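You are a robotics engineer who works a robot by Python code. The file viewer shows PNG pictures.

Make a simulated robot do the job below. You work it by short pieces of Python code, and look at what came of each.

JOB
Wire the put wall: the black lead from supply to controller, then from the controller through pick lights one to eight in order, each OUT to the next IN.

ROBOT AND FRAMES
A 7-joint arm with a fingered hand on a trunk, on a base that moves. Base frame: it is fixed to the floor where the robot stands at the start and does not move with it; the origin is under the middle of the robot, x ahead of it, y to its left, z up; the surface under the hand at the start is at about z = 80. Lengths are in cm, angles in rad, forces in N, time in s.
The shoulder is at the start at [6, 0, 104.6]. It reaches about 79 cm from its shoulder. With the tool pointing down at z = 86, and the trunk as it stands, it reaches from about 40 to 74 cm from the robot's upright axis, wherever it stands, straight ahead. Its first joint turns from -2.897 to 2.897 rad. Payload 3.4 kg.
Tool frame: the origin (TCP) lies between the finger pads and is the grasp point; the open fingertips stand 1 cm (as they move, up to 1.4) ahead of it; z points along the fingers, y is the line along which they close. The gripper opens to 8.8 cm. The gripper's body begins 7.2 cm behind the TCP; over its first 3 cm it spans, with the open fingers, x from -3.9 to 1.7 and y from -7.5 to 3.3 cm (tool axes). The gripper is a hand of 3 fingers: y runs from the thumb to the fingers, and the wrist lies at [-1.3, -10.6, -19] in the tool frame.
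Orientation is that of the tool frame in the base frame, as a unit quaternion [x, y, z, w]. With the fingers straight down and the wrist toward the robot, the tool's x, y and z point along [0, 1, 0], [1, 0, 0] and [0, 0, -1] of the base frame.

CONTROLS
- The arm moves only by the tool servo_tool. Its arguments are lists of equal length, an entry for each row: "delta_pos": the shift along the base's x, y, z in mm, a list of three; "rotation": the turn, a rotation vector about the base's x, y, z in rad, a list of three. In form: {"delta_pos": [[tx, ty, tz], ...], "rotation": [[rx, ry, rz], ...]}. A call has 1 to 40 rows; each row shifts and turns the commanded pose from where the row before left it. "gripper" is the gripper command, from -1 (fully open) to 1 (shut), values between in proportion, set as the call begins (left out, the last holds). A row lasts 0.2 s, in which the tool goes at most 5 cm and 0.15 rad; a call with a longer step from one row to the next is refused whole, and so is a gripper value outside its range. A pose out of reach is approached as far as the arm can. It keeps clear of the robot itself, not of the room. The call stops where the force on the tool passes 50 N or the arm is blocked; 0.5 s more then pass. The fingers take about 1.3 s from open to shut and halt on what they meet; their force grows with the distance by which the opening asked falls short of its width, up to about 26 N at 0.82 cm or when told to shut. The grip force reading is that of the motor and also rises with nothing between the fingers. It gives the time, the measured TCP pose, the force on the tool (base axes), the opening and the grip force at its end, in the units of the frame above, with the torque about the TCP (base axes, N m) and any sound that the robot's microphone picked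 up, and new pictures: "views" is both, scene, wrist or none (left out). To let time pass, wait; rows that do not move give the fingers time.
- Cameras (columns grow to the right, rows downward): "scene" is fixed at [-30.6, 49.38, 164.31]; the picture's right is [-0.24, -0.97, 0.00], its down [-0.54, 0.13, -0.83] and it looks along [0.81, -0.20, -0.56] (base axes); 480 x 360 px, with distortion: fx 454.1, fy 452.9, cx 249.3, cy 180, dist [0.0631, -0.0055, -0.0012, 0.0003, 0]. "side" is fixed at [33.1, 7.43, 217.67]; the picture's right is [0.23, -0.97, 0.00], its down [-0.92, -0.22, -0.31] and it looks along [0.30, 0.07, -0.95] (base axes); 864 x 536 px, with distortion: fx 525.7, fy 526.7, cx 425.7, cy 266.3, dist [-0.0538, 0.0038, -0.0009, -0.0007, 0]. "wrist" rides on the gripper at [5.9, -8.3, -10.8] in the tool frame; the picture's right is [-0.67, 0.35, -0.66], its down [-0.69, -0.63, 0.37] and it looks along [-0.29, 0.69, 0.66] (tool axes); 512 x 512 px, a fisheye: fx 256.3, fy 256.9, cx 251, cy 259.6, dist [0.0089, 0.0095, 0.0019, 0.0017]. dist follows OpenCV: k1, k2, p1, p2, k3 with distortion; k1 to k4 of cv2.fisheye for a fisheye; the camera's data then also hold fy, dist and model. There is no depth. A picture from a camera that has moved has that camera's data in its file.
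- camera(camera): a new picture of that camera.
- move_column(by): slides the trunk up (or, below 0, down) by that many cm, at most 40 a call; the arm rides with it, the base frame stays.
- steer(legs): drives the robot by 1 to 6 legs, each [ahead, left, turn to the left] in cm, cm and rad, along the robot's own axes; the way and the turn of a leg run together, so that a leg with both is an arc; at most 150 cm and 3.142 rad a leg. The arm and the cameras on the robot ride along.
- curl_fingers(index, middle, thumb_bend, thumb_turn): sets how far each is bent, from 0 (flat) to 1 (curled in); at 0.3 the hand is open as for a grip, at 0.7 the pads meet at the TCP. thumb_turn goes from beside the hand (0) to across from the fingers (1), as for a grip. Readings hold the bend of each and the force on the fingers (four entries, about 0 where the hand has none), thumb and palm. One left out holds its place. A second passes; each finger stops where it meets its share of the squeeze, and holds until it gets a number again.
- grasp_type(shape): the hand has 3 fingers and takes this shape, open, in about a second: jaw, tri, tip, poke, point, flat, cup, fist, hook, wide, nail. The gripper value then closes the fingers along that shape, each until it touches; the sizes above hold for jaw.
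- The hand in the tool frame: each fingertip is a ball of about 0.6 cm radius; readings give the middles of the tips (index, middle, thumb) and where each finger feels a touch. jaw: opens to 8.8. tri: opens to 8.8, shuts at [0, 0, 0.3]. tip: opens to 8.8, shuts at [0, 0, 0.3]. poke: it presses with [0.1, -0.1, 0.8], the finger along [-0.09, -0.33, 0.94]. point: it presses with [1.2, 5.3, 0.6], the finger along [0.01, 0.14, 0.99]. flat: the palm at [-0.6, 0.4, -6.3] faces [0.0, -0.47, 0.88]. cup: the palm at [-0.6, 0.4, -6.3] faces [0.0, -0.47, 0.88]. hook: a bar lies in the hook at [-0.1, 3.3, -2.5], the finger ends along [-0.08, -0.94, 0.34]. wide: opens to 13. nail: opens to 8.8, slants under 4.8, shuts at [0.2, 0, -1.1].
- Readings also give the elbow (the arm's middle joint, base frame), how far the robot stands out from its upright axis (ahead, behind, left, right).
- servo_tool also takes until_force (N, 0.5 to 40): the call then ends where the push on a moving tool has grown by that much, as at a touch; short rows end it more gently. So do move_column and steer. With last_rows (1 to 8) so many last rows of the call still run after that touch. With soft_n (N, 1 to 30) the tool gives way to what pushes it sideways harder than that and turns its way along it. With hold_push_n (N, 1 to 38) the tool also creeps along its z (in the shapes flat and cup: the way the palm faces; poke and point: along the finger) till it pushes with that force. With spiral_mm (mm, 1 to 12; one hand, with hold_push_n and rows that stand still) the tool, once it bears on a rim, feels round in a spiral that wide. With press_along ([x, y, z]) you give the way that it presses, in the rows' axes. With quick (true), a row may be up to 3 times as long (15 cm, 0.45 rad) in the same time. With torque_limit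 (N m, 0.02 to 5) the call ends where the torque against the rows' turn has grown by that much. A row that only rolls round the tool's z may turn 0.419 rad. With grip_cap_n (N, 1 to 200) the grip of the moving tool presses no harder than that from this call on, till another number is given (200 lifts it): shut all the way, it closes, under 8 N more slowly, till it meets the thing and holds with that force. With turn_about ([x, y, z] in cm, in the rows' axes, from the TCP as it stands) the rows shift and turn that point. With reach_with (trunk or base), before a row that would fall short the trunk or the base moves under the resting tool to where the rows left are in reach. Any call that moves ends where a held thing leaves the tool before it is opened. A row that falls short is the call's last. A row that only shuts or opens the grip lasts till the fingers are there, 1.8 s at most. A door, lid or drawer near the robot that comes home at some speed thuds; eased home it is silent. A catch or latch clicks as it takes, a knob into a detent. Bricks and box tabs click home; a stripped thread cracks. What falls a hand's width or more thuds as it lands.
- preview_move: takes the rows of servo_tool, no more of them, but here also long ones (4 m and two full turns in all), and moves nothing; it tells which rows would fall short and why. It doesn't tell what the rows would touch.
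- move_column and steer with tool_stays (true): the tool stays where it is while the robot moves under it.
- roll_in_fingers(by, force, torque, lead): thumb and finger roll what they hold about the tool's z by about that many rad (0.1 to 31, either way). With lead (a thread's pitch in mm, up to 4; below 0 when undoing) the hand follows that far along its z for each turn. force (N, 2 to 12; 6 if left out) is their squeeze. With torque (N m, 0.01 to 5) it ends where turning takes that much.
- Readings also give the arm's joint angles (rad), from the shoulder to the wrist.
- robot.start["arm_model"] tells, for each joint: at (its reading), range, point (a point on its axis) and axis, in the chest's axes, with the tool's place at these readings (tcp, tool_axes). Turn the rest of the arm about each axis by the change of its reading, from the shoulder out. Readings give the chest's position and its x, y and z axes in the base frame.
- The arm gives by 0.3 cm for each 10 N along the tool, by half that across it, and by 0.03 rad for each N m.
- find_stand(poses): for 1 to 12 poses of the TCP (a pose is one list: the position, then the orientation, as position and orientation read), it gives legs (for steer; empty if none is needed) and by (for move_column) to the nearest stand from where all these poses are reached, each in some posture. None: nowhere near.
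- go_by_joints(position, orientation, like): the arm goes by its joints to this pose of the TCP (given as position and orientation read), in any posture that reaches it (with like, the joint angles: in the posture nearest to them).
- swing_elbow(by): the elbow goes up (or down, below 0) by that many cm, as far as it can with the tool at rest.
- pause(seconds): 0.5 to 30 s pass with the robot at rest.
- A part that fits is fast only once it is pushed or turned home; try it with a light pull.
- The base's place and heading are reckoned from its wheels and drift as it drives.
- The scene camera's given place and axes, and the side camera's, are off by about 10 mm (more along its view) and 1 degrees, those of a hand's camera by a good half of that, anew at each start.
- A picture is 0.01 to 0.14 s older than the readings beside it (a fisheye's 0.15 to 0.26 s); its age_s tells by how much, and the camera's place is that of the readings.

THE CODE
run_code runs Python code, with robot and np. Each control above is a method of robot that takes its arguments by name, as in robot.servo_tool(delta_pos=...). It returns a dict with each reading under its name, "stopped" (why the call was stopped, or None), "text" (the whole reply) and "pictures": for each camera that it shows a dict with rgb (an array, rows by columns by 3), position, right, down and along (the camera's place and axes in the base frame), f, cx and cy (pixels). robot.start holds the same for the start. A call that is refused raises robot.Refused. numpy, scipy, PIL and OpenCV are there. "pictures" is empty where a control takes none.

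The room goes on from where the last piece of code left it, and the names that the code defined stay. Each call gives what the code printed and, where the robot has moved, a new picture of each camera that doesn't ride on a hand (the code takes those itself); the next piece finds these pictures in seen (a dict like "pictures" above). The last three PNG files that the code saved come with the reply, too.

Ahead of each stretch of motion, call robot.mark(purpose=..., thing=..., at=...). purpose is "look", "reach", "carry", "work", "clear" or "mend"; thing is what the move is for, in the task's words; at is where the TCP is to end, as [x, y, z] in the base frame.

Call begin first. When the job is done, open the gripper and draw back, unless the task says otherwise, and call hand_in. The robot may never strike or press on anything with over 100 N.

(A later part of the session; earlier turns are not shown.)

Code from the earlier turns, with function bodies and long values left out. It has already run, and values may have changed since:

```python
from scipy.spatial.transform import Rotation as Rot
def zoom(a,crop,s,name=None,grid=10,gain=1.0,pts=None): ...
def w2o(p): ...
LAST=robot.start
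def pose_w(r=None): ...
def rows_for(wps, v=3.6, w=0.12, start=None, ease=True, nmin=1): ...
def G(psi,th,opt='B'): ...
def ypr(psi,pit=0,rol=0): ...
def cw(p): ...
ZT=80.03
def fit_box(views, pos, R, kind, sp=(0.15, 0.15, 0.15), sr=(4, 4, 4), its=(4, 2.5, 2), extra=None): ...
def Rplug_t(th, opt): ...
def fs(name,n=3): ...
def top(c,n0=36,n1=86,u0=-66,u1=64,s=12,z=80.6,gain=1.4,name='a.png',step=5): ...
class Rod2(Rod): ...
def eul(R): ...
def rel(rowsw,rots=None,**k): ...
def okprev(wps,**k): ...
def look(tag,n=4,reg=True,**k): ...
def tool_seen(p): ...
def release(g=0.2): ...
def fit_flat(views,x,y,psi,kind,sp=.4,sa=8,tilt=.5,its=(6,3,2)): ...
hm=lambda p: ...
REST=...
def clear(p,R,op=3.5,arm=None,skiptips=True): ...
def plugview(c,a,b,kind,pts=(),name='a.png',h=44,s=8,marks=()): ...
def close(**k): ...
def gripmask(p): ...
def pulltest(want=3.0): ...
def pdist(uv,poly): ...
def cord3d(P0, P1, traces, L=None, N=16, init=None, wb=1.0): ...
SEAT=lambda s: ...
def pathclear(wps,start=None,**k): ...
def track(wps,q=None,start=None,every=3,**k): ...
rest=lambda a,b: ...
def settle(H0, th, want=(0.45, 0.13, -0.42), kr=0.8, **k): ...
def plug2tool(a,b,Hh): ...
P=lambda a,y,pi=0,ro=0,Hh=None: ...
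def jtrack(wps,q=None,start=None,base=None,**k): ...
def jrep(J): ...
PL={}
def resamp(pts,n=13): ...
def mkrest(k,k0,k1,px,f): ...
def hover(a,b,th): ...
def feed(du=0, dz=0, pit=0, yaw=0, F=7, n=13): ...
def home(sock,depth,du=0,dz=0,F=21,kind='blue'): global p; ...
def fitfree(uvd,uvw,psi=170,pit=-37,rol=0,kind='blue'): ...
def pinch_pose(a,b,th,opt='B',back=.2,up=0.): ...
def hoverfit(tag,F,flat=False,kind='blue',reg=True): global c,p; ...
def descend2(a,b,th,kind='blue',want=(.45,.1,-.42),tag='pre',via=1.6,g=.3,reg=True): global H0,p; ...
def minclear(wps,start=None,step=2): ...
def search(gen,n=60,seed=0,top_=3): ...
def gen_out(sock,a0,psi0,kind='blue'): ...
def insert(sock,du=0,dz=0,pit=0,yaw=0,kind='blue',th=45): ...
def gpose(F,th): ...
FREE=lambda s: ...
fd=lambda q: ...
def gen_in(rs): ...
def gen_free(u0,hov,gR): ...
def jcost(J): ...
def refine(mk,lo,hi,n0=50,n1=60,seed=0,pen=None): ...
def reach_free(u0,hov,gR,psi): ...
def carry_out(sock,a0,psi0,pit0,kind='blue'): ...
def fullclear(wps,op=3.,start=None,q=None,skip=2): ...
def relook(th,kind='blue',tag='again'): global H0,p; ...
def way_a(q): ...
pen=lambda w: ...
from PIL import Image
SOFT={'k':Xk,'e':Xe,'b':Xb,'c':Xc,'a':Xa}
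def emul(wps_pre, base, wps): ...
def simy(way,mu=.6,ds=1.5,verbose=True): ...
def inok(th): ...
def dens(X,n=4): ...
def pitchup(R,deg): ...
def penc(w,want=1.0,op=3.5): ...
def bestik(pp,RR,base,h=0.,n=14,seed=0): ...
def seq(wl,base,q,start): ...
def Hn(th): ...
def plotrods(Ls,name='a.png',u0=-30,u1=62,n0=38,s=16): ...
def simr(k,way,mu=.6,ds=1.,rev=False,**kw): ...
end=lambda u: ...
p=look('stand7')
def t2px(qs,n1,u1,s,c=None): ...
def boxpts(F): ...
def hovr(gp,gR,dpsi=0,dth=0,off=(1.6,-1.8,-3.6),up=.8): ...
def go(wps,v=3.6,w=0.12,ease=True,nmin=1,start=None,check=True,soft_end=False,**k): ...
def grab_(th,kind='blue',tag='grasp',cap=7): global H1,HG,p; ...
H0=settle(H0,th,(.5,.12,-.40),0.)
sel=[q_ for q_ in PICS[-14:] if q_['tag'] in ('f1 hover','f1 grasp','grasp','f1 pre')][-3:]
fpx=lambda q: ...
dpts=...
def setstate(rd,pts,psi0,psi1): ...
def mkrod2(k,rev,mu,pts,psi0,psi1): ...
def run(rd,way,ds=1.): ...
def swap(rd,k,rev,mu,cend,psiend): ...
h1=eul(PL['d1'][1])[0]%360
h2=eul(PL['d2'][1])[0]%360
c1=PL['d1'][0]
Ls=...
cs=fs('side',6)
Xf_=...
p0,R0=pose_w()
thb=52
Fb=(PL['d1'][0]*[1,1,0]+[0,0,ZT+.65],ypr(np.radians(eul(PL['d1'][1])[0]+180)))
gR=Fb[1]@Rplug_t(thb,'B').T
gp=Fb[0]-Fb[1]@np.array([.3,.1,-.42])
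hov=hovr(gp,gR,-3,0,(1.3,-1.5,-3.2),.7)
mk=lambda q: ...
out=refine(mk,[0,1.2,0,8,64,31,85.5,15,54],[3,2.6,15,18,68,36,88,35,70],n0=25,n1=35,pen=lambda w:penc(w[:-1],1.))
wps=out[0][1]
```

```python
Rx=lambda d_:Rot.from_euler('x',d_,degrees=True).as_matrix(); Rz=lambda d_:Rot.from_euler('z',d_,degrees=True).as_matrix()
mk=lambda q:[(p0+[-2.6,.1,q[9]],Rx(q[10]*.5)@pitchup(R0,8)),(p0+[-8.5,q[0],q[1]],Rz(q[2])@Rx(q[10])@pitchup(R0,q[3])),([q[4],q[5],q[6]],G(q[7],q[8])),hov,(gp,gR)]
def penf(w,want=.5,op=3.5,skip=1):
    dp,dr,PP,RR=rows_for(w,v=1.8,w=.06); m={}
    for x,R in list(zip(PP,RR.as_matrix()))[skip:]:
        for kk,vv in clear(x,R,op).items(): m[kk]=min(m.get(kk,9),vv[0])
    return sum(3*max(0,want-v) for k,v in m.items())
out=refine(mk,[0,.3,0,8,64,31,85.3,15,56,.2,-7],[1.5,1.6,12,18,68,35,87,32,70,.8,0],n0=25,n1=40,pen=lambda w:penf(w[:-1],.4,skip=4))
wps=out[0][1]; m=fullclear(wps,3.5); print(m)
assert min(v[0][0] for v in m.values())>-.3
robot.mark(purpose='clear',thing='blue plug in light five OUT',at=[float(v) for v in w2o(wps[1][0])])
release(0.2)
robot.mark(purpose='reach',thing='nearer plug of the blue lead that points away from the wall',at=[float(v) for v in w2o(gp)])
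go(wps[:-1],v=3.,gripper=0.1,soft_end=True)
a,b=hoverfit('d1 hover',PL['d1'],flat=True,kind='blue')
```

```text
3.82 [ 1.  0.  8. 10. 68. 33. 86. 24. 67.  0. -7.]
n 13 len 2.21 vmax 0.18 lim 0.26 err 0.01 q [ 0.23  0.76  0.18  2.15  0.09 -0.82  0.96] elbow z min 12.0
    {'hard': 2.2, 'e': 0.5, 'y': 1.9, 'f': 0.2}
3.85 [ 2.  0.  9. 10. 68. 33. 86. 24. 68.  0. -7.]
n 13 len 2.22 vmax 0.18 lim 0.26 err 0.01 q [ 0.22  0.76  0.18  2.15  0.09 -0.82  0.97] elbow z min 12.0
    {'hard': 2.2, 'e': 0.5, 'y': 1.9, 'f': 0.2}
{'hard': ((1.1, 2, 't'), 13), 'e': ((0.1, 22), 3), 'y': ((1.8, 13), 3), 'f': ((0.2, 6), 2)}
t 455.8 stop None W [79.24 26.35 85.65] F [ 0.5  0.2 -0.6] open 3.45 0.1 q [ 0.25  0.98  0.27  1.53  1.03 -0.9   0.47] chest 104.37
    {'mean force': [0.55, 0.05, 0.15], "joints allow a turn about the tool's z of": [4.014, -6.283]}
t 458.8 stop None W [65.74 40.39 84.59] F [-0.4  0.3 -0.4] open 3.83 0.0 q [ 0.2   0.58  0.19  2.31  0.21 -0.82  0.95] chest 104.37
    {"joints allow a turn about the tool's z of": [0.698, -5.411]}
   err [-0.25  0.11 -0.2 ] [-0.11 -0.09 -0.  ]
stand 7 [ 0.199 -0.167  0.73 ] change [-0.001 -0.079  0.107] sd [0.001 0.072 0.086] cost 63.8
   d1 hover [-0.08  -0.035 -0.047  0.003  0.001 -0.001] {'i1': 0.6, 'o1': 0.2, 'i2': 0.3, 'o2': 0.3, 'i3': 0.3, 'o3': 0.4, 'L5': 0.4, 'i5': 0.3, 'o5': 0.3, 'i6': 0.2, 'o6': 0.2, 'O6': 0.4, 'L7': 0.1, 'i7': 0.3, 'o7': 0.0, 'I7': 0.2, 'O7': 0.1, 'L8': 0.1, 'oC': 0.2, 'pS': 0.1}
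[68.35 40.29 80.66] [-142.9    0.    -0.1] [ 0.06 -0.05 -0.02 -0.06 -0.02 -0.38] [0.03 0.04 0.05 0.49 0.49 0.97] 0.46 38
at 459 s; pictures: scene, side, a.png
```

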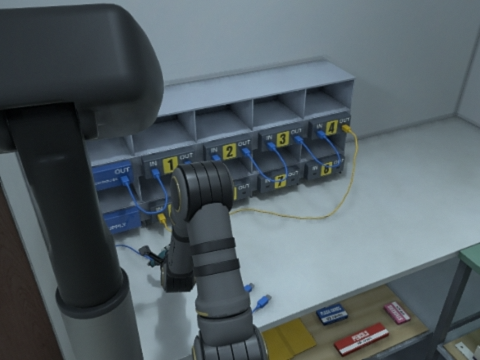

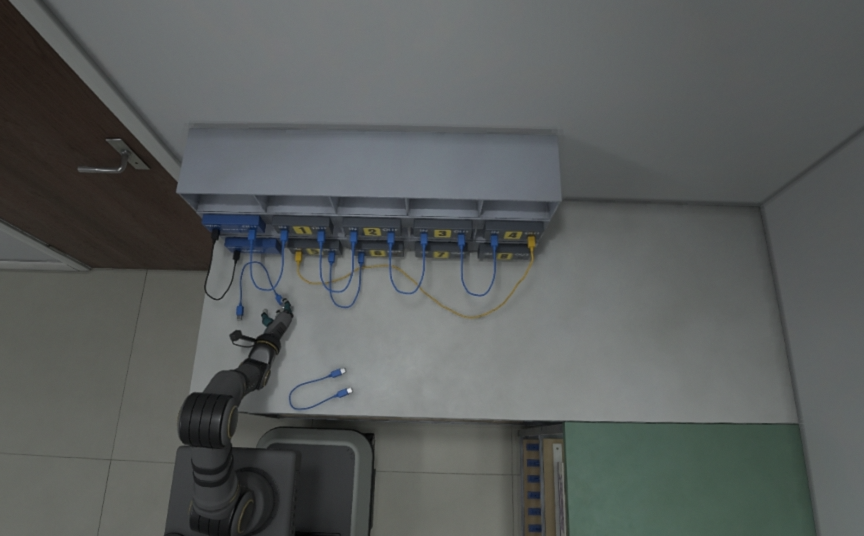

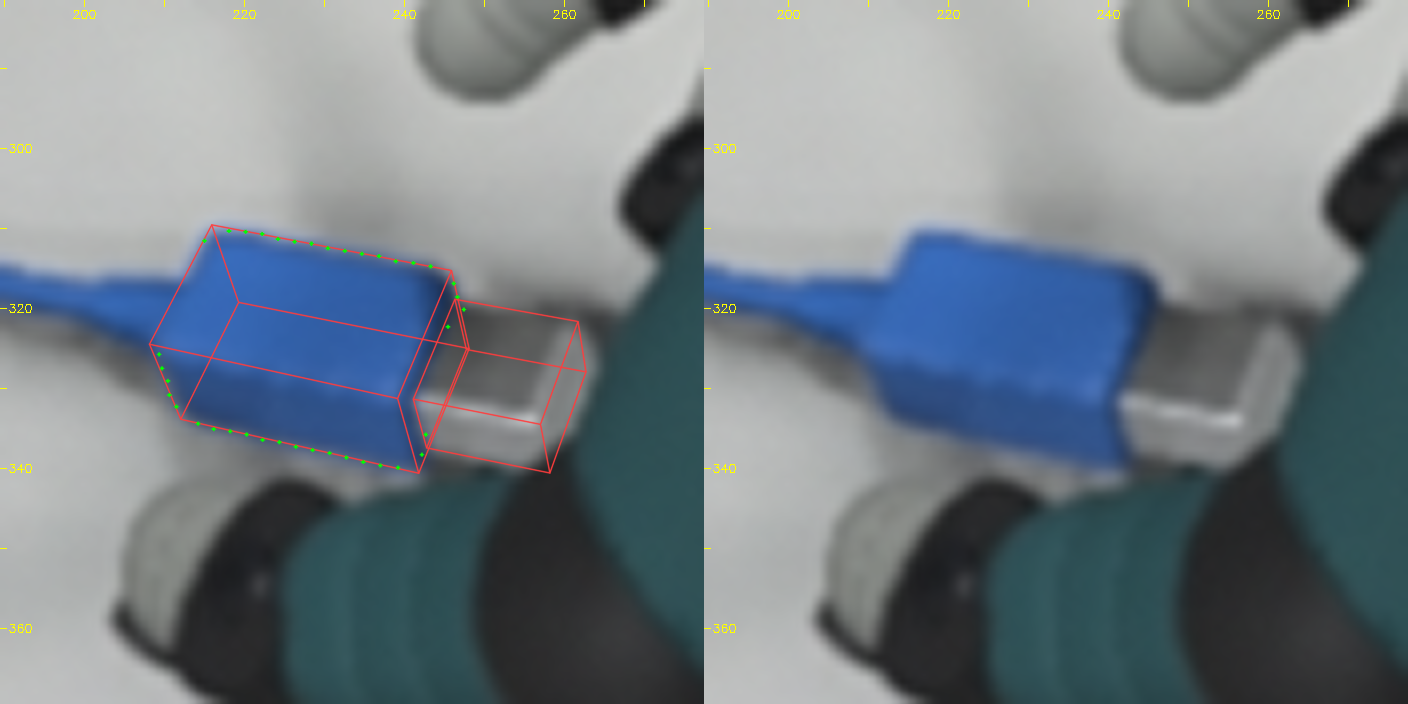

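```python
PL['d1']=(a,b); c1=a; h1=eul(b)[0]%360
Hb=(Rplug_t(thb,'B')@np.array([.3,.1,-.42]),Rplug_t(thb,'B'))
gR=ypr(np.radians(h1-180))@Rplug_t(thb,'B').T; gp=np.r_[a[:2],ZT+.65]-gR@Hb[0]
J0=jtrack([(gp,gR)])
for endp,hend in [((57,33),150),((56.5,34),145),((57,32),155),((58,32),145)]:
    way=[(c1+[-1.2,-.5,1.6],h1-8),([endp[0]+1.5,endp[1]+.8,82.3],hend+4),([endp[0],endp[1],80.75],hend)]
    w=[P(x_,h_-180,0,0,Hb) for x_,h_ in way]; J=jtrack(w,q=J0['q'],start=(gp,gR)); print(endp,hend); jrep(J)
    for mu in (.3,.45):
        rd=mkrod2('f',True,mu,resamp(dpts[::-1]),h1,h2); o=run(rd,way); f_=rd.free()
        r2=swap(rd,'f',False,mu,endp,hend); c2=r2.c0; hh=r2.psi0
        o2=run(r2,[(c2+[-.3,-1,3.5],hh-12),([63.5,42,88],70),([63.5,29,88],70),([63.5,16,88],70),([66.5,5,86],22)]+end(1.3))
        print('   ',mu,'d2',f_[0].round(1),f_[1].round(0),'bulge',o[-1][o[-1][:,0].argmax()].round(0),'-> d1',[x_[-1,:2].round(0).tolist() for x_ in o2],r2.free()[1].round(0),'min n',min(x_[:,0].min() for x_ in o2).round(1))
```

```text
(57, 33) 150
n 12 len 1.69 vmax 0.19 lim 0.31 err 0.0 q [-0.02  0.79  0.3   2.13  1.6  -1.26  0.86] elbow z min 16.0
len 27.3
    0.3 d2 [65.6 46.5 80.7] [108.   0.   0.] bulge [71. 35. 80.] -> d1 [[57.0, 33.0], [55.0, 34.0], [54.0, 33.0], [56.0, 22.0], [56.0, 18.0], [57.0, 17.0], [60.0, 14.0]] [113.  -0.  -0.] min n 52.8
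len 27.3
    0.45 d2 [65.4 48.8 80.7] [104.   0.   0.] bulge [70. 37. 80.] -> d1 [[57.0, 33.0], [56.0, 33.0], [56.0, 31.0], [56.0, 24.0], [57.0, 20.0], [58.0, 18.0], [60.0, 15.0]] [115.  -0.  -0.] min n 53.2
(56.5, 34) 145
n 13 len 1.83 vmax 0.18 lim 0.31 err 0.0 q [-0.04  0.81  0.32  2.06  1.71 -1.32  0.85] elbow z min 16.0
len 27.3
    0.3 d2 [65.5 46.7 80.7] [106.   0.   0.] bulge [70. 35. 80.] -> d1 [[56.0, 34.0], [55.0, 34.0], [54.0, 34.0], [56.0, 22.0], [57.0, 18.0], [58.0, 17.0], [61.0, 14.0]] [113.  -0.  -0.] min n 52.8
len 27.3
    0.45 d2 [65.3 49.1 80.7] [103.   0.   0.] bulge [70. 37. 80.] -> d1 [[56.0, 34.0], [56.0, 34.0], [55.0, 33.0], [56.0, 24.0], [57.0, 20.0], [57.0, 18.0], [60.0, 15.0]] [116.  -0.  -0.] min n 53.1
(57, 32) 155
n 12 len 1.54 vmax 0.17 lim 0.3 err 0.0 q [ 0.    0.75  0.27  2.2   1.48 -1.21  0.88] elbow z min 17.0
len 27.3
    0.3 d2 [65.5 46.2 80.7] [108.   0.   0.] bulge [71. 35. 80.] -> d1 [[57.0, 32.0], [55.0, 32.0], [54.0, 31.0], [56.0, 22.0], [56.0, 18.0], [57.0, 17.0], [60.0, 14.0]] [114.  -0.  -0.] min n 52.8
len 27.3
    0.45 d2 [65.4 48.5 80.7] [104.   0.   0.] bulge [70. 37. 80.] -> d1 [[57.0, 32.0], [57.0, 32.0], [56.0, 30.0], [56.0, 24.0], [57.0, 20.0], [58.0, 18.0], [60.0, 15.0]] [115.  -0.  -0.] min n 53.1
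(58, 32) 145
n 13 len 1.78 vmax 0.18 lim 0.32 err 0.0 q [-0.01  0.82  0.29  2.03  1.68 -1.28  0.81] elbow z min 15.0
len 27.3
    0.3 d2 [66.3 44.7 80.7] [109.   0.   0.] bulge [72. 33. 80.] -> d1 [[58.0, 32.0], [55.0, 33.0], [54.0, 32.0], [56.0, 22.0], [56.0, 18.0], [57.0, 17.0], [60.0, 14.0]] [113.  -0.  -0.] min n 52.8
len 27.3
    0.45 d2 [65.9 47.2 80.7] [106.   0.   0.] bulge [71. 36. 80.] -> d1 [[58.0, 32.0], [57.0, 32.0], [56.0, 30.0], [57.0, 24.0], [57.0, 20.0], [58.0, 18.0], [60.0, 16.0]] [115.  -0.  -0.] min n 53.2
at 459 s; pictures: none, as the robot has not moved
```

```python
st=tool_seen(p); print(clear(gp,gR))
go([(gp-1.1*gR[:,2]+[0,0,.8],gR),(gp,None)],v=1.8,start=st,gripper=.3)
p=look('d1 pre',n=4); c=cw(p); pt,Rt=tool_seen(p)
a_,b_,eds,x,sd,rms=fit_box([(c,hm(p))],a,b,'blue',sp=(.2,.2,.12),sr=(2,2,4),its=(5,3,2,1.5)); plugview(c,a_,b_,'blue',eds[0][1],'a.png')
cc=Hb[1].T@Rt.T@(a_-pt); print('plug in hand',cc.round(2),eul(b_).round(1),LAST['finger forces'])
if -.1<cc[0]<.7 and abs(cc[1]-.1)<.35 and -.62<cc[2]<-.2 and max(LAST['finger forces'])<.6:
    close(grip_cap_n=6); p=look('d1 grasp',n=3,reg=False); Image.fromarray(zoom(p['flt'],(170,260,300,370),8,gain=1.4)).save('b.png')
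```

```text
{'hard': (1.1, 2, 't')}
t 460.3 stop None W [68.18 40.1  81.04] F [ 0.5 -0.3  0.1] open 3.13 0.1 q [ 0.22  0.76  0.18  2.15  0.1  -0.82  0.96] chest 104.37
    {"joints allow a turn about the tool's z of": [0.873, -6.109]}
   err [ 0.01  0.08 -0.06] [ 0.15  0.29 -0.15]
stand 7 [ 0.199 -0.126  0.729] change [ 0.     0.041 -0.001] sd [0.001 0.068 0.08 ] cost 67.6
   d1 pre [-0.018  0.003  0.208  0.    -0.007 -0.002] {'L5': 0.6, 'i5': 0.3, 'o5': 0.3, 'i6': 0.2, 'o6': 0.2, 'O6': 0.2, 'L7': 0.1, 'i7': 0.1, 'o7': 0.2, 'I7': 0.2, 'O7': 0.0, 'L8': 0.1}
plug in hand [ 0.43  0.02 -0.65] [-143.4    0.5   -0.1] [0.1, 0.1, 0.0, 0.1, 0.0, 0.1]
at 460 s; pictures: scene, side, a.png
```

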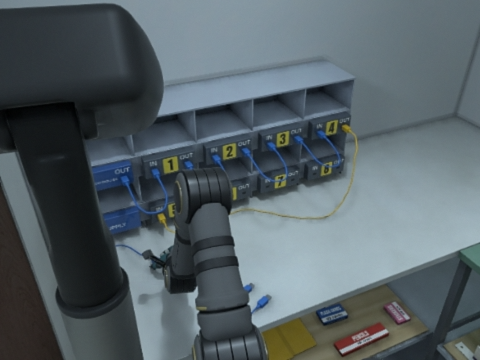

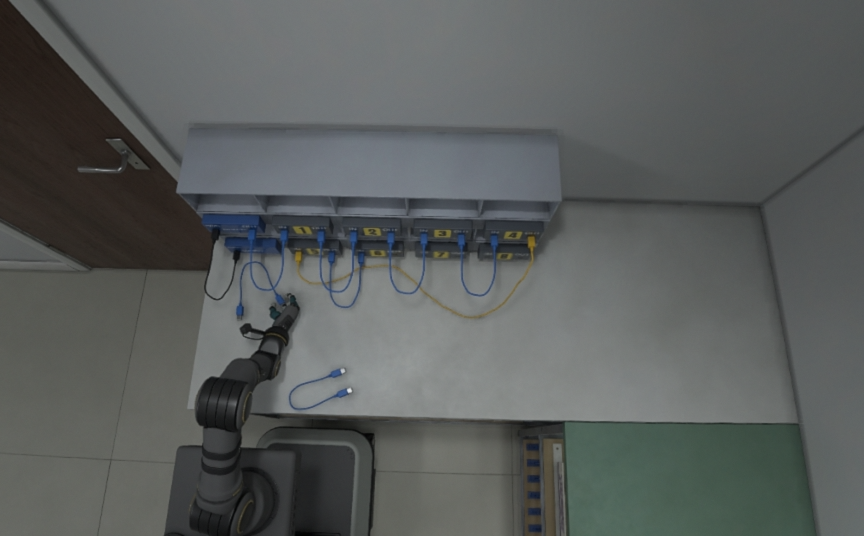

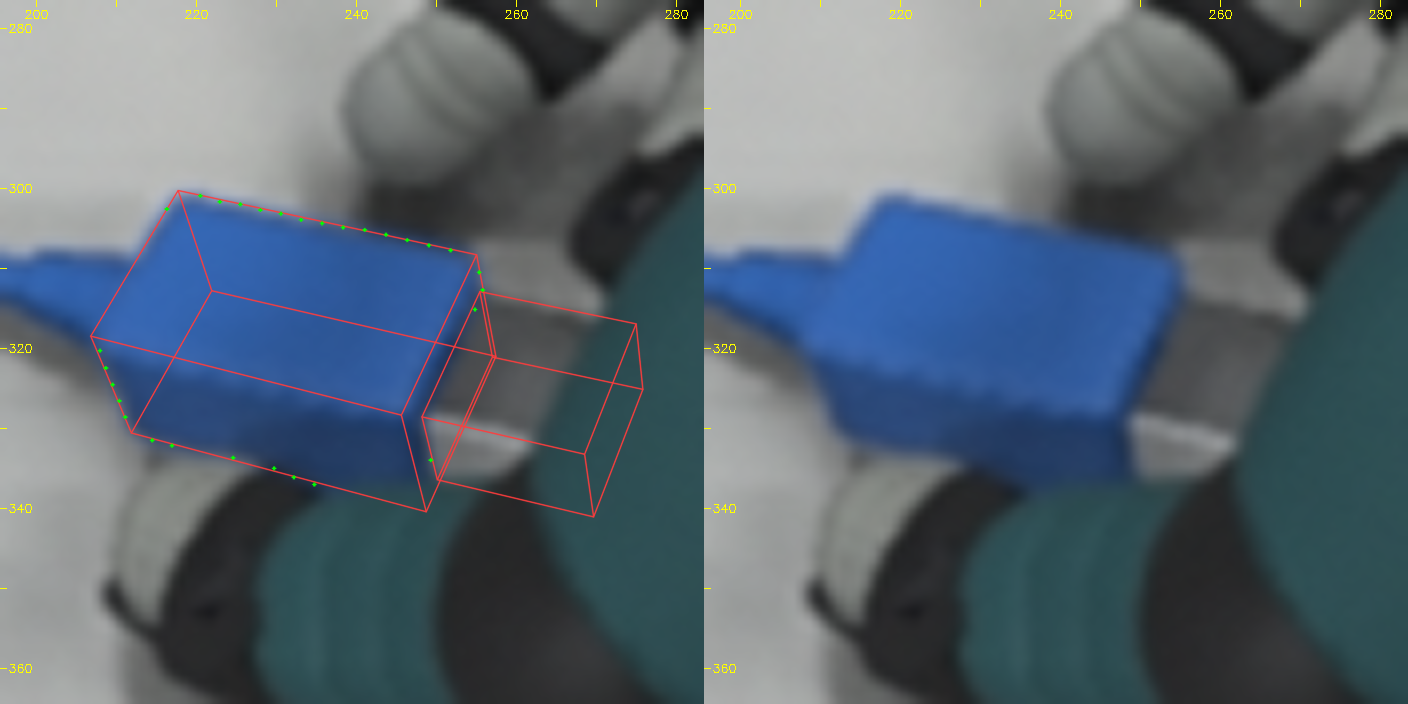

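```python
r=rel([[0,0,-.08],[0,0,0]],gripper=1.0,grip_cap_n=6)
if LAST['opening']>1.6: close(grip_cap_n=6)
print(LAST['fingertips'],LAST['finger forces'])
p=look('d1 grasp',n=3,reg=False); Image.fromarray(zoom(p['flt'],(170,260,300,370),8,gain=1.4)).save('b.png')
assert min(LAST['finger forces'][0],LAST['finger forces'][4])>2.5 and LAST['opening']>.7
pt,Rt=pose_w(); zg=pt[2]
endp,hend=(56.5,33.5),151
way=[(c1+[-1.2,-.5,1.6],h1-8),([endp[0]+1.5,endp[1]+.8,82.3],hend+4),([endp[0],endp[1],80.78],hend)]
w=[P(x_,h_-180,0,0,Hb) for x_,h_ in way]; print(fullclear(w,1.5),w[-1][0],zg)
robot.mark(purpose='carry',thing='blue lead, drawn round so that its other plug faces the hand',at=[float(v) for v in w2o(w[-1][0])])
go(w,v=2.2,w=.11,soft_end=True)
cs=fs('side',6); _=top(cs,44,86,10,62,s=24); csc=fs('scene',6)
p=look('d1 down',n=3,reg=False); Image.fromarray(zoom(p['flt'],(170,260,300,370),8,gain=1.4)).save('c.png')
```

```text
t 462.1 stop None W [68.34 39.9  80.96] F [-0.7  0.4 -0.2] open 1.1 6.1 q [ 0.22  0.76  0.18  2.15  0.1  -0.82  0.96] chest 104.37
    {'touch': [[0.01, 0.65, 0.43], None, [0.0, -1.04, 0.19]], "joints allow a turn about the tool's z of": [0.873, -6.109]}
[[0.07, 1.04, 0.47], [-0.67, -0.36, -4.48], [0.01, -1.43, 0.14]] [5.7, 0.1, 0.0, 0.0, 5.6, 0.1]
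{'hard': ((1.2, 2, 't'), 12)} [56.189 33.558 81.2  ] 80.96
t 465.3 stop None W [56.08 33.56 81.29] F [-0.6 -0.4 -0.6] open 1.05 6.1 q [-0.03  0.78  0.31  2.16  1.59 -1.27  0.88] chest 104.37
    {'touch': [[-0.01, 0.61, 0.44], None, [0.08, -0.98, 0.23]], "joints allow a turn about the tool's z of": [4.014, -5.585]}
   err [-0.11  0.01  0.09] [-0.4   0.16  0.09]
at 466 s; pictures: scene, side, b.png, a.png, c.png
```

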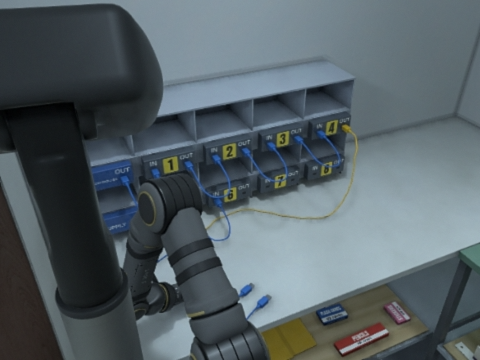

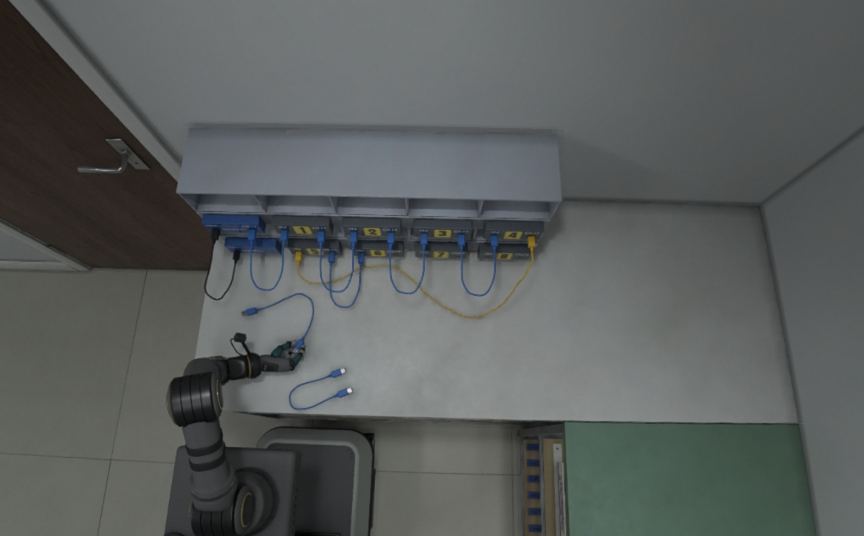

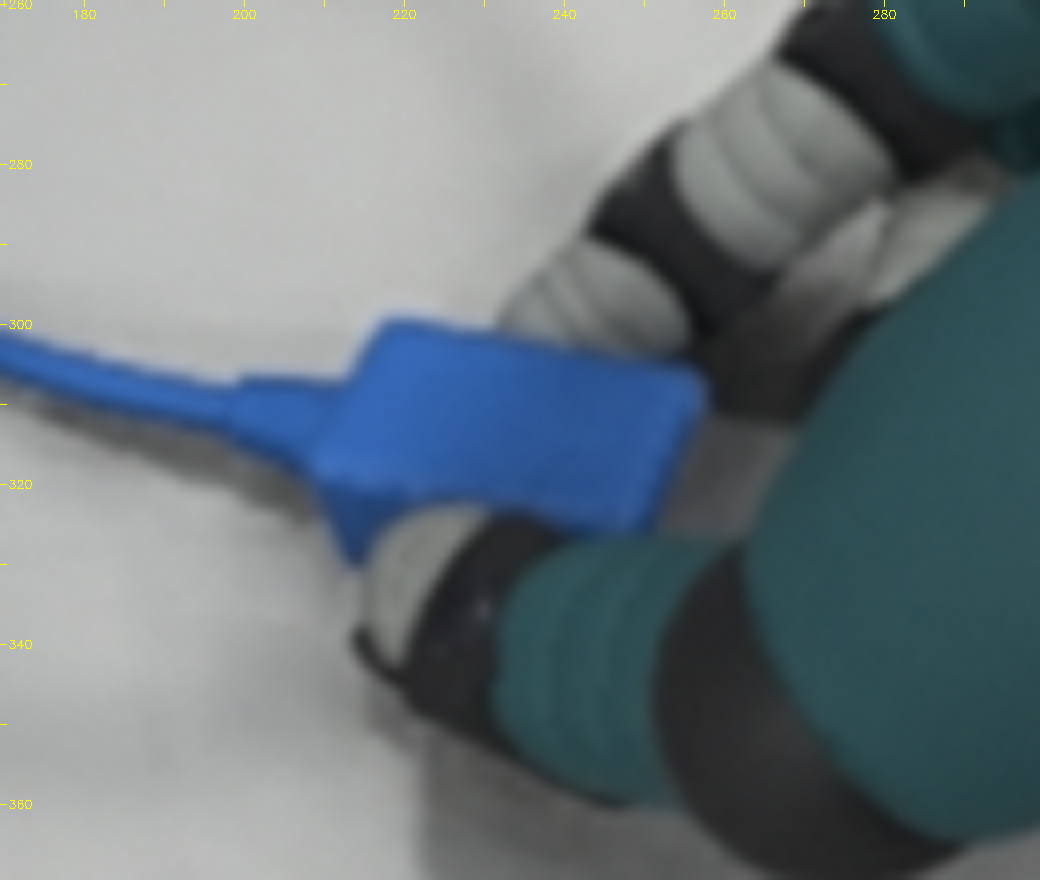

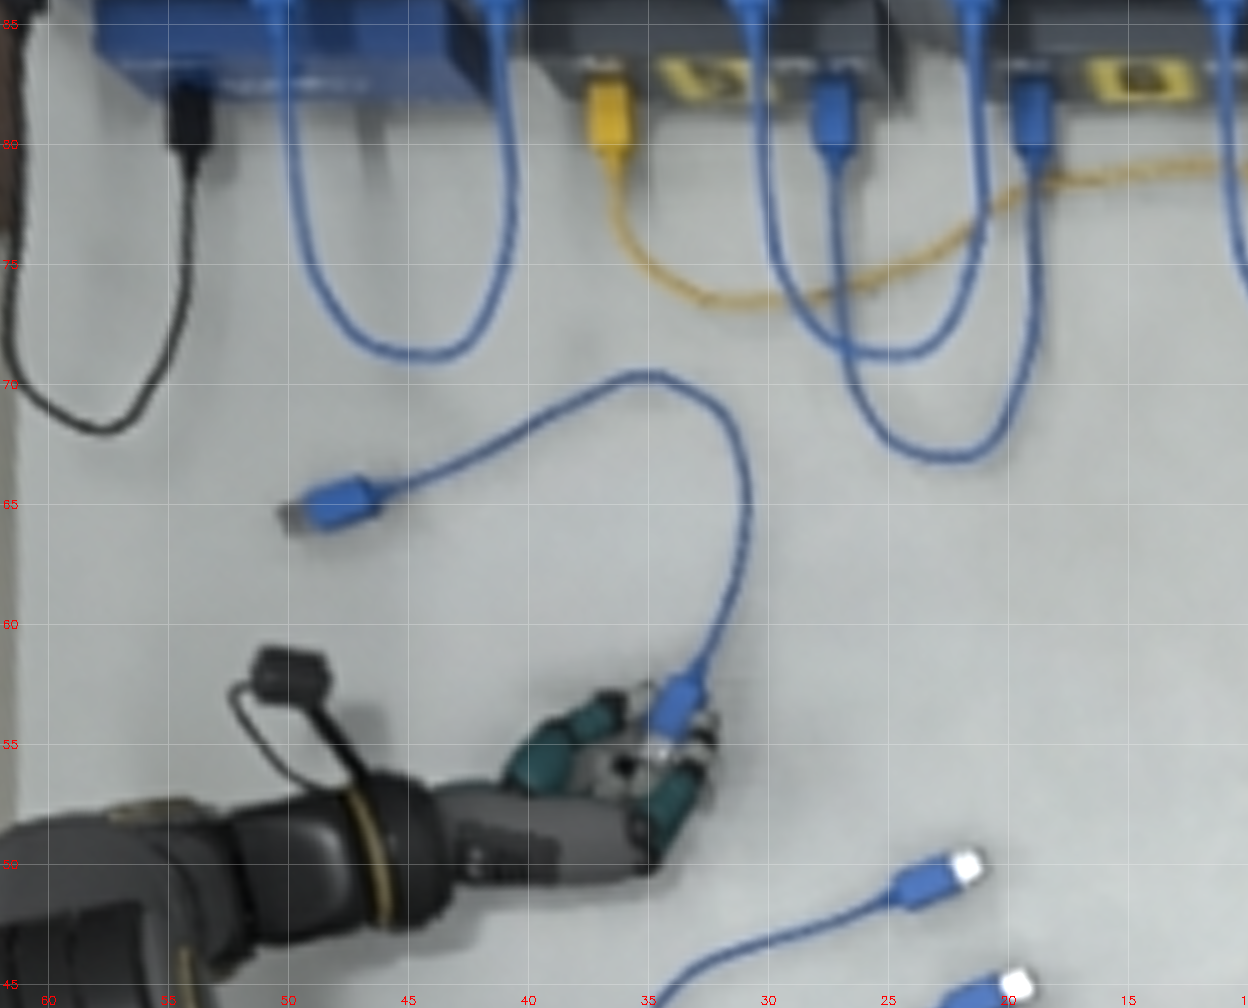

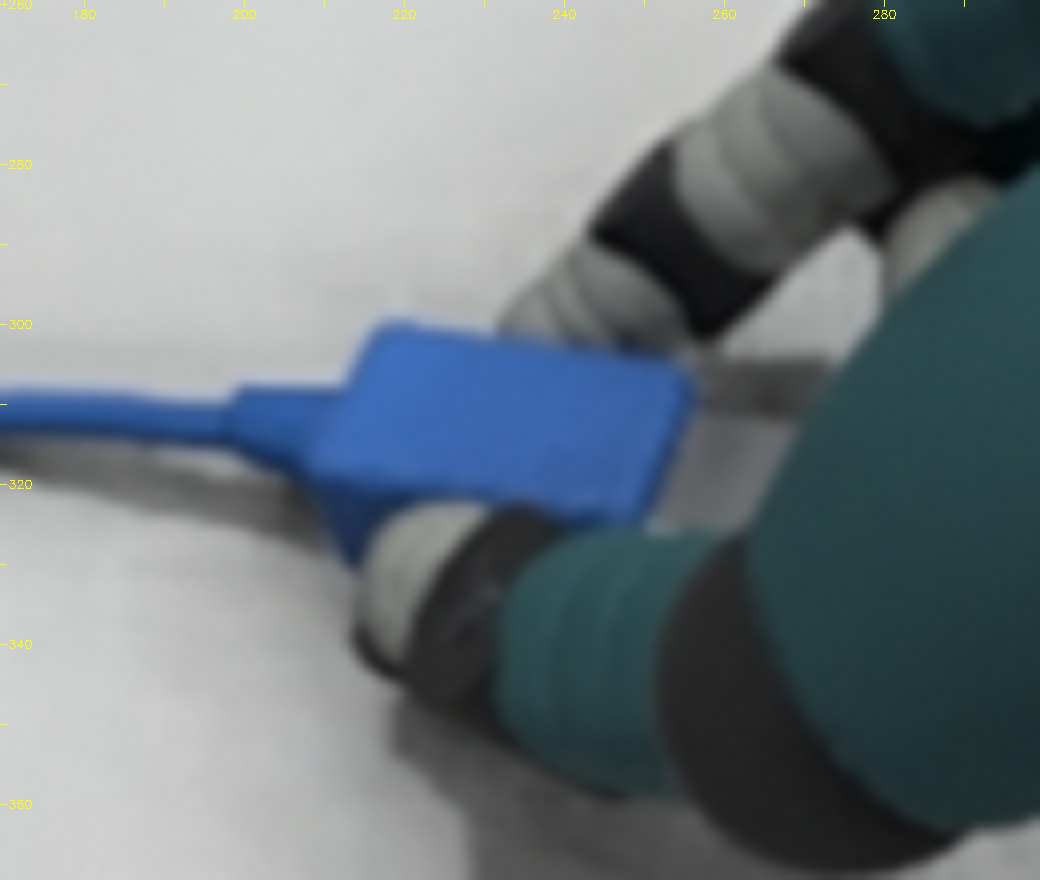

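```python
a,b,eds,x,sd,rms=fit_flat([(cs,None)],65,47.8,106,'blue',sp=.6,sa=10,its=(3,2,1.5)); print(a.round(2),eul(b).round(1)); Fd=(a,b)
p0,R0=pose_w(); th=62; gp,gR=gpose(Fd,th); hov=hovr(gp,gR,-6,0,(1.5,-1.8,-3.4),.7)
mk=lambda q:[(p0+[.3,.3,3.0],Rz(q[10])@R0),([q[0],q[1],q[2]],G(q[3],q[4])),([q[5],q[6],q[7]],G(q[8],q[9])),hov,(gp,gR)]
out=refine(mk,[58,33,84.5,0,35,61,38,85,50,45,0],[67,40,88,35,58,68,46,88,80,64,8],n0=35,n1=50,pen=lambda w:penc(w[:-1],1.5))
wps=out[0][1]; print(fullclear(wps,3.5),okprev(wps))
```

```text
[64.95 47.69 80.68] [108.4  -0.    0. ]
5.81 [67. 37. 86. 11. 56. 67. 39. 85. 71. 60.  1.]
n 24 len 4.39 vmax 0.23 lim 0.29 err 0.0 q [ 0.42  1.1   0.16  1.48 -1.84 -1.11  1.89] elbow z min 9.0
    {'hard': 0.7}
5.81 [67. 36. 86. 11. 56. 66. 39. 86. 70. 59.  1.]
n 24 len 4.4 vmax 0.22 lim 0.29 err 0.0 q [ 0.42  1.1   0.17  1.48 -1.84 -1.11  1.89] elbow z min 9.0
    {'hard': 0.7}
24 rows: every row is in reach
fingertips at the last pose, as now bent (base frame): [[55.2, 60.8, 80.8], [56.5, 55.8, 82.7], [53.2, 59.5, 80.9]]
{'hard': ((0.7, 6, 't'), 24)} True
at 466 s; pictures: scene, side
```

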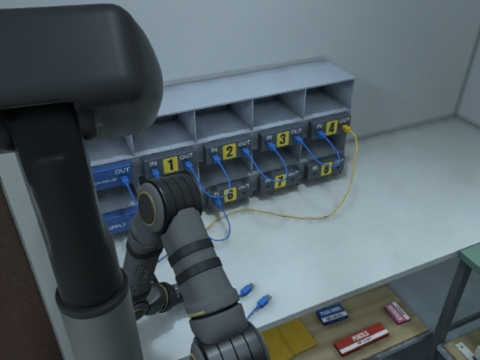

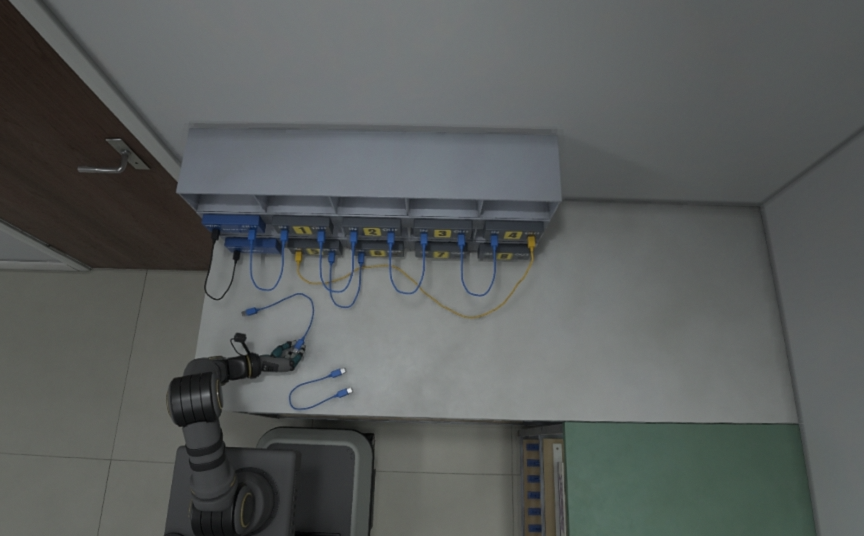

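```python
robot.mark(purpose='clear',thing='nearer plug of the blue lead, left on the table',at=[float(v) for v in w2o(wps[0][0])])
release(0.15)
robot.mark(purpose='reach',thing='blue plug for light seven IN',at=[float(v) for v in w2o(gp)])
go(wps[:-1],gripper=0.1,soft_end=True)
a,b=hoverfit('d2 hover',Fd,flat=True,kind='blue')
```

```text
t 467.0 stop None W [56.08 33.61 81.28] F [0.5 0.2 0.1] open 3.84 0.0 q [-0.03  0.78  0.31  2.16  1.59 -1.27  0.88] chest 104.37
    {'mean force': [-0.1, -0.14, -0.16], "joints allow a turn about the tool's z of": [4.014, -5.585]}
t 472.0 stop None W [63.9  44.53 84.59] F [-0.1 -0.6  0. ] open 3.98 0.1 q [ 0.5   0.94  0.17  1.67 -1.79 -1.09  1.86] chest 104.5
    {"joints allow a turn about the tool's z of": [0.873, -1.396]}
   err [-0.03 -0.13 -0.13] [-0.44 -0.09  0.49]
stand 7 [ 0.199 -0.122  0.734] change [0.    0.005 0.005] sd [0.001 0.073 0.084] cost 62.9
   d2 hover [-0.04   0.024 -0.002  0.005 -0.001 -0.001] {'L5': 0.1, 'i5': 0.2, 'pC': 0.1, 'cC': 0.6, 'pS': 0.3}
[64.97 47.48 80.64] [110.5  -0.    0. ] [-0.21  0.05 -0.04  0.01  0.04  2.03] [0.04 0.04 0.05 0.5  0.49 1.03] 0.43 43
at 472 s; pictures: scene, side, a.png
```

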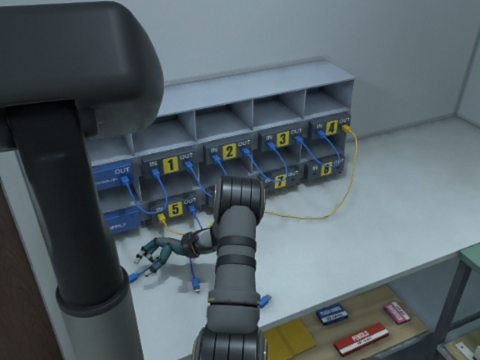

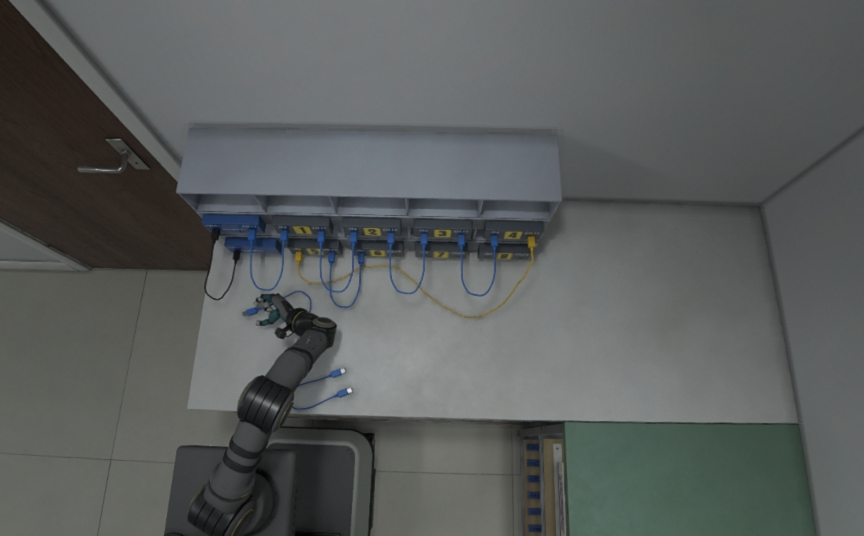

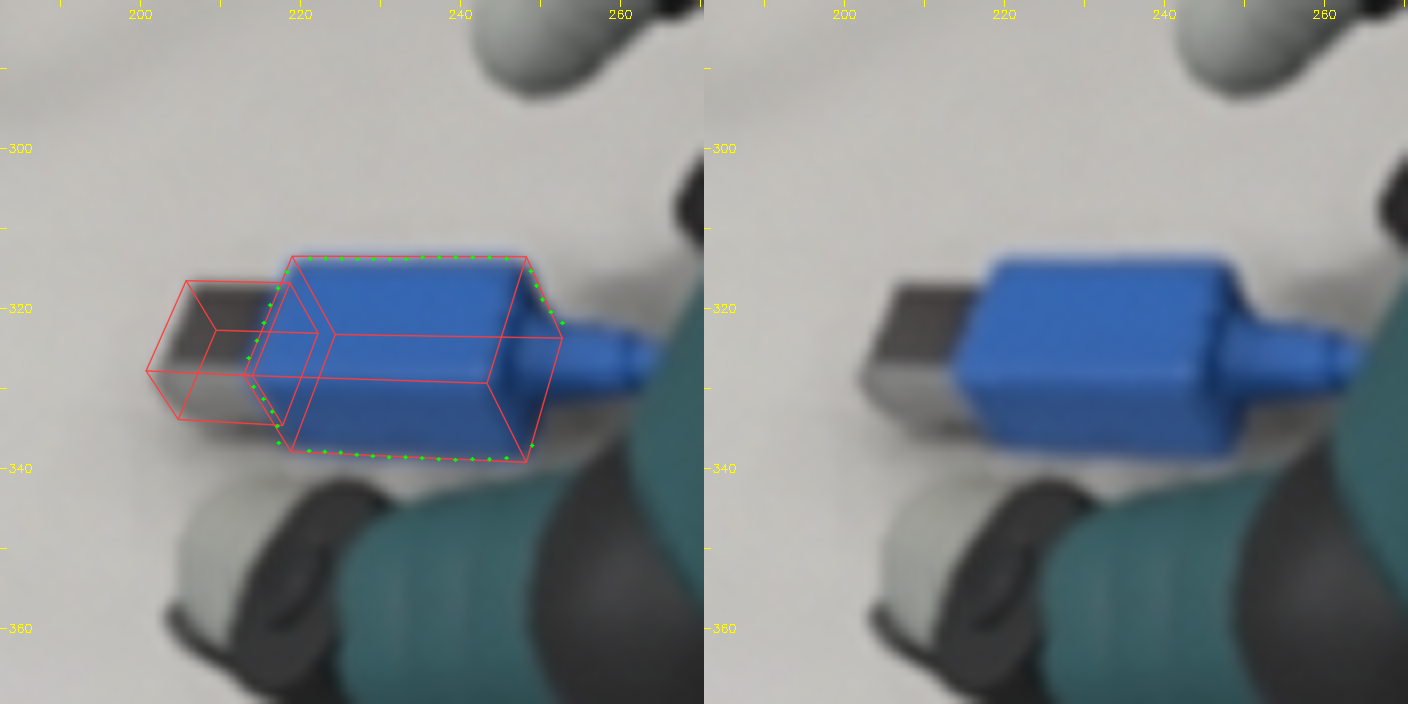

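```python
def inok(th):
    Rn=Rplug_t(th,'B'); cc=Rn.T@H0[0]; e=eul(Rn.T@H0[1]); zz=cc[2]+.3*np.cos(np.radians(th))-.212
    return .15<cc[0]<.8 and -.2<cc[1]<.35 and -.68<zz<-.3 and np.abs(e).max()<4.5 and max(LAST['finger forces'])<.5
descend2(a,b,th,'blue',want=(.45,.12,-.33),g=.3,reg=False,tag='d2 pre')
print(inok(th))
if inok(th): grab_(th,'blue',cap=7)
```

```text
clear {'hard': (0.6, 6, 't')}
t 473.6 stop None W [65.26 47.14 81.02] F [-0.1  0.5 -0.2] open 2.98 0.1 q [ 0.41  1.13  0.16  1.43 -1.88 -1.13  1.92] chest 104.5
    {"joints allow a turn about the tool's z of": [0.873, -1.047]}
   err [0.03 0.04 0.05] [-0.07  0.38 -0.36]
in hand: change [-0.04 -0.06 -0.01] [ 0.6  0.5 -0.4] sd [0.05 0.05 0.06] [0.8 0.7 0.7] {'ft': 7, 'nt': 13, 'nb': 0, 'Ft': 9, 'Fn': 5, 'Rf': 4, 'Rt': 5, 'Nf': 5, 'Nn': 6, 'NF': 6} rms 0.26 thumb (array([-5.5, 10. ]), 0.9359772801399231)
  plug in hand: centre [ 0.44  0.13 -0.36] ypr [-0.1 -0.5  0.2]
[[-0.03, 2.15, 0.41], [-0.76, -0.27, -3.85], [0.02, -2.27, 0.23]] [0.0, 0.0, 0.1, 0.1, 0.1, 0.0]
True
t 475.3 stop None W [65.27 47.14 80.97] F [-0.4 -0.1  0.4] open 1.28 7.1 q [ 0.41  1.13  0.15  1.43 -1.88 -1.13  1.92] chest 104.5
    {'mean force': [-0.06, 0.08, -0.03], 'touch': [[0.01, 0.61, 0.33], None, [0.0, -0.98, 0.22]], "joints allow a turn about the tool's z of": [0.873, -1.047]}
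tips [[0.04, 0.87, 0.28], [-0.66, -0.28, -4.48], [0.06, -1.44, 0.19]] forces [6.1, 0.0, 0.0, 0.0, 6.1, 0.0]
in hand: change [-0.09 -0.04  0.1 ] [-1.1 -0.1  1.7] sd [0.04 0.04 0.05] [1.2 0.6 0.9] {'ft': 7, 'nt': 2, 'nb': 0, 'Ft': 9, 'Fn': 4, 'Rf': 4, 'Rt': 6, 'Nf': 5, 'Nn': 4, 'NF': 5} rms 0.24 thumb (array([-2.  ,  2.75]), 0.9933843016624451)
  plug in hand: centre [ 0.34  0.2  -0.26] ypr [ 1.6 -0.4 -0.9]
at 475 s; pictures: scene, side, a.png, b.png
```

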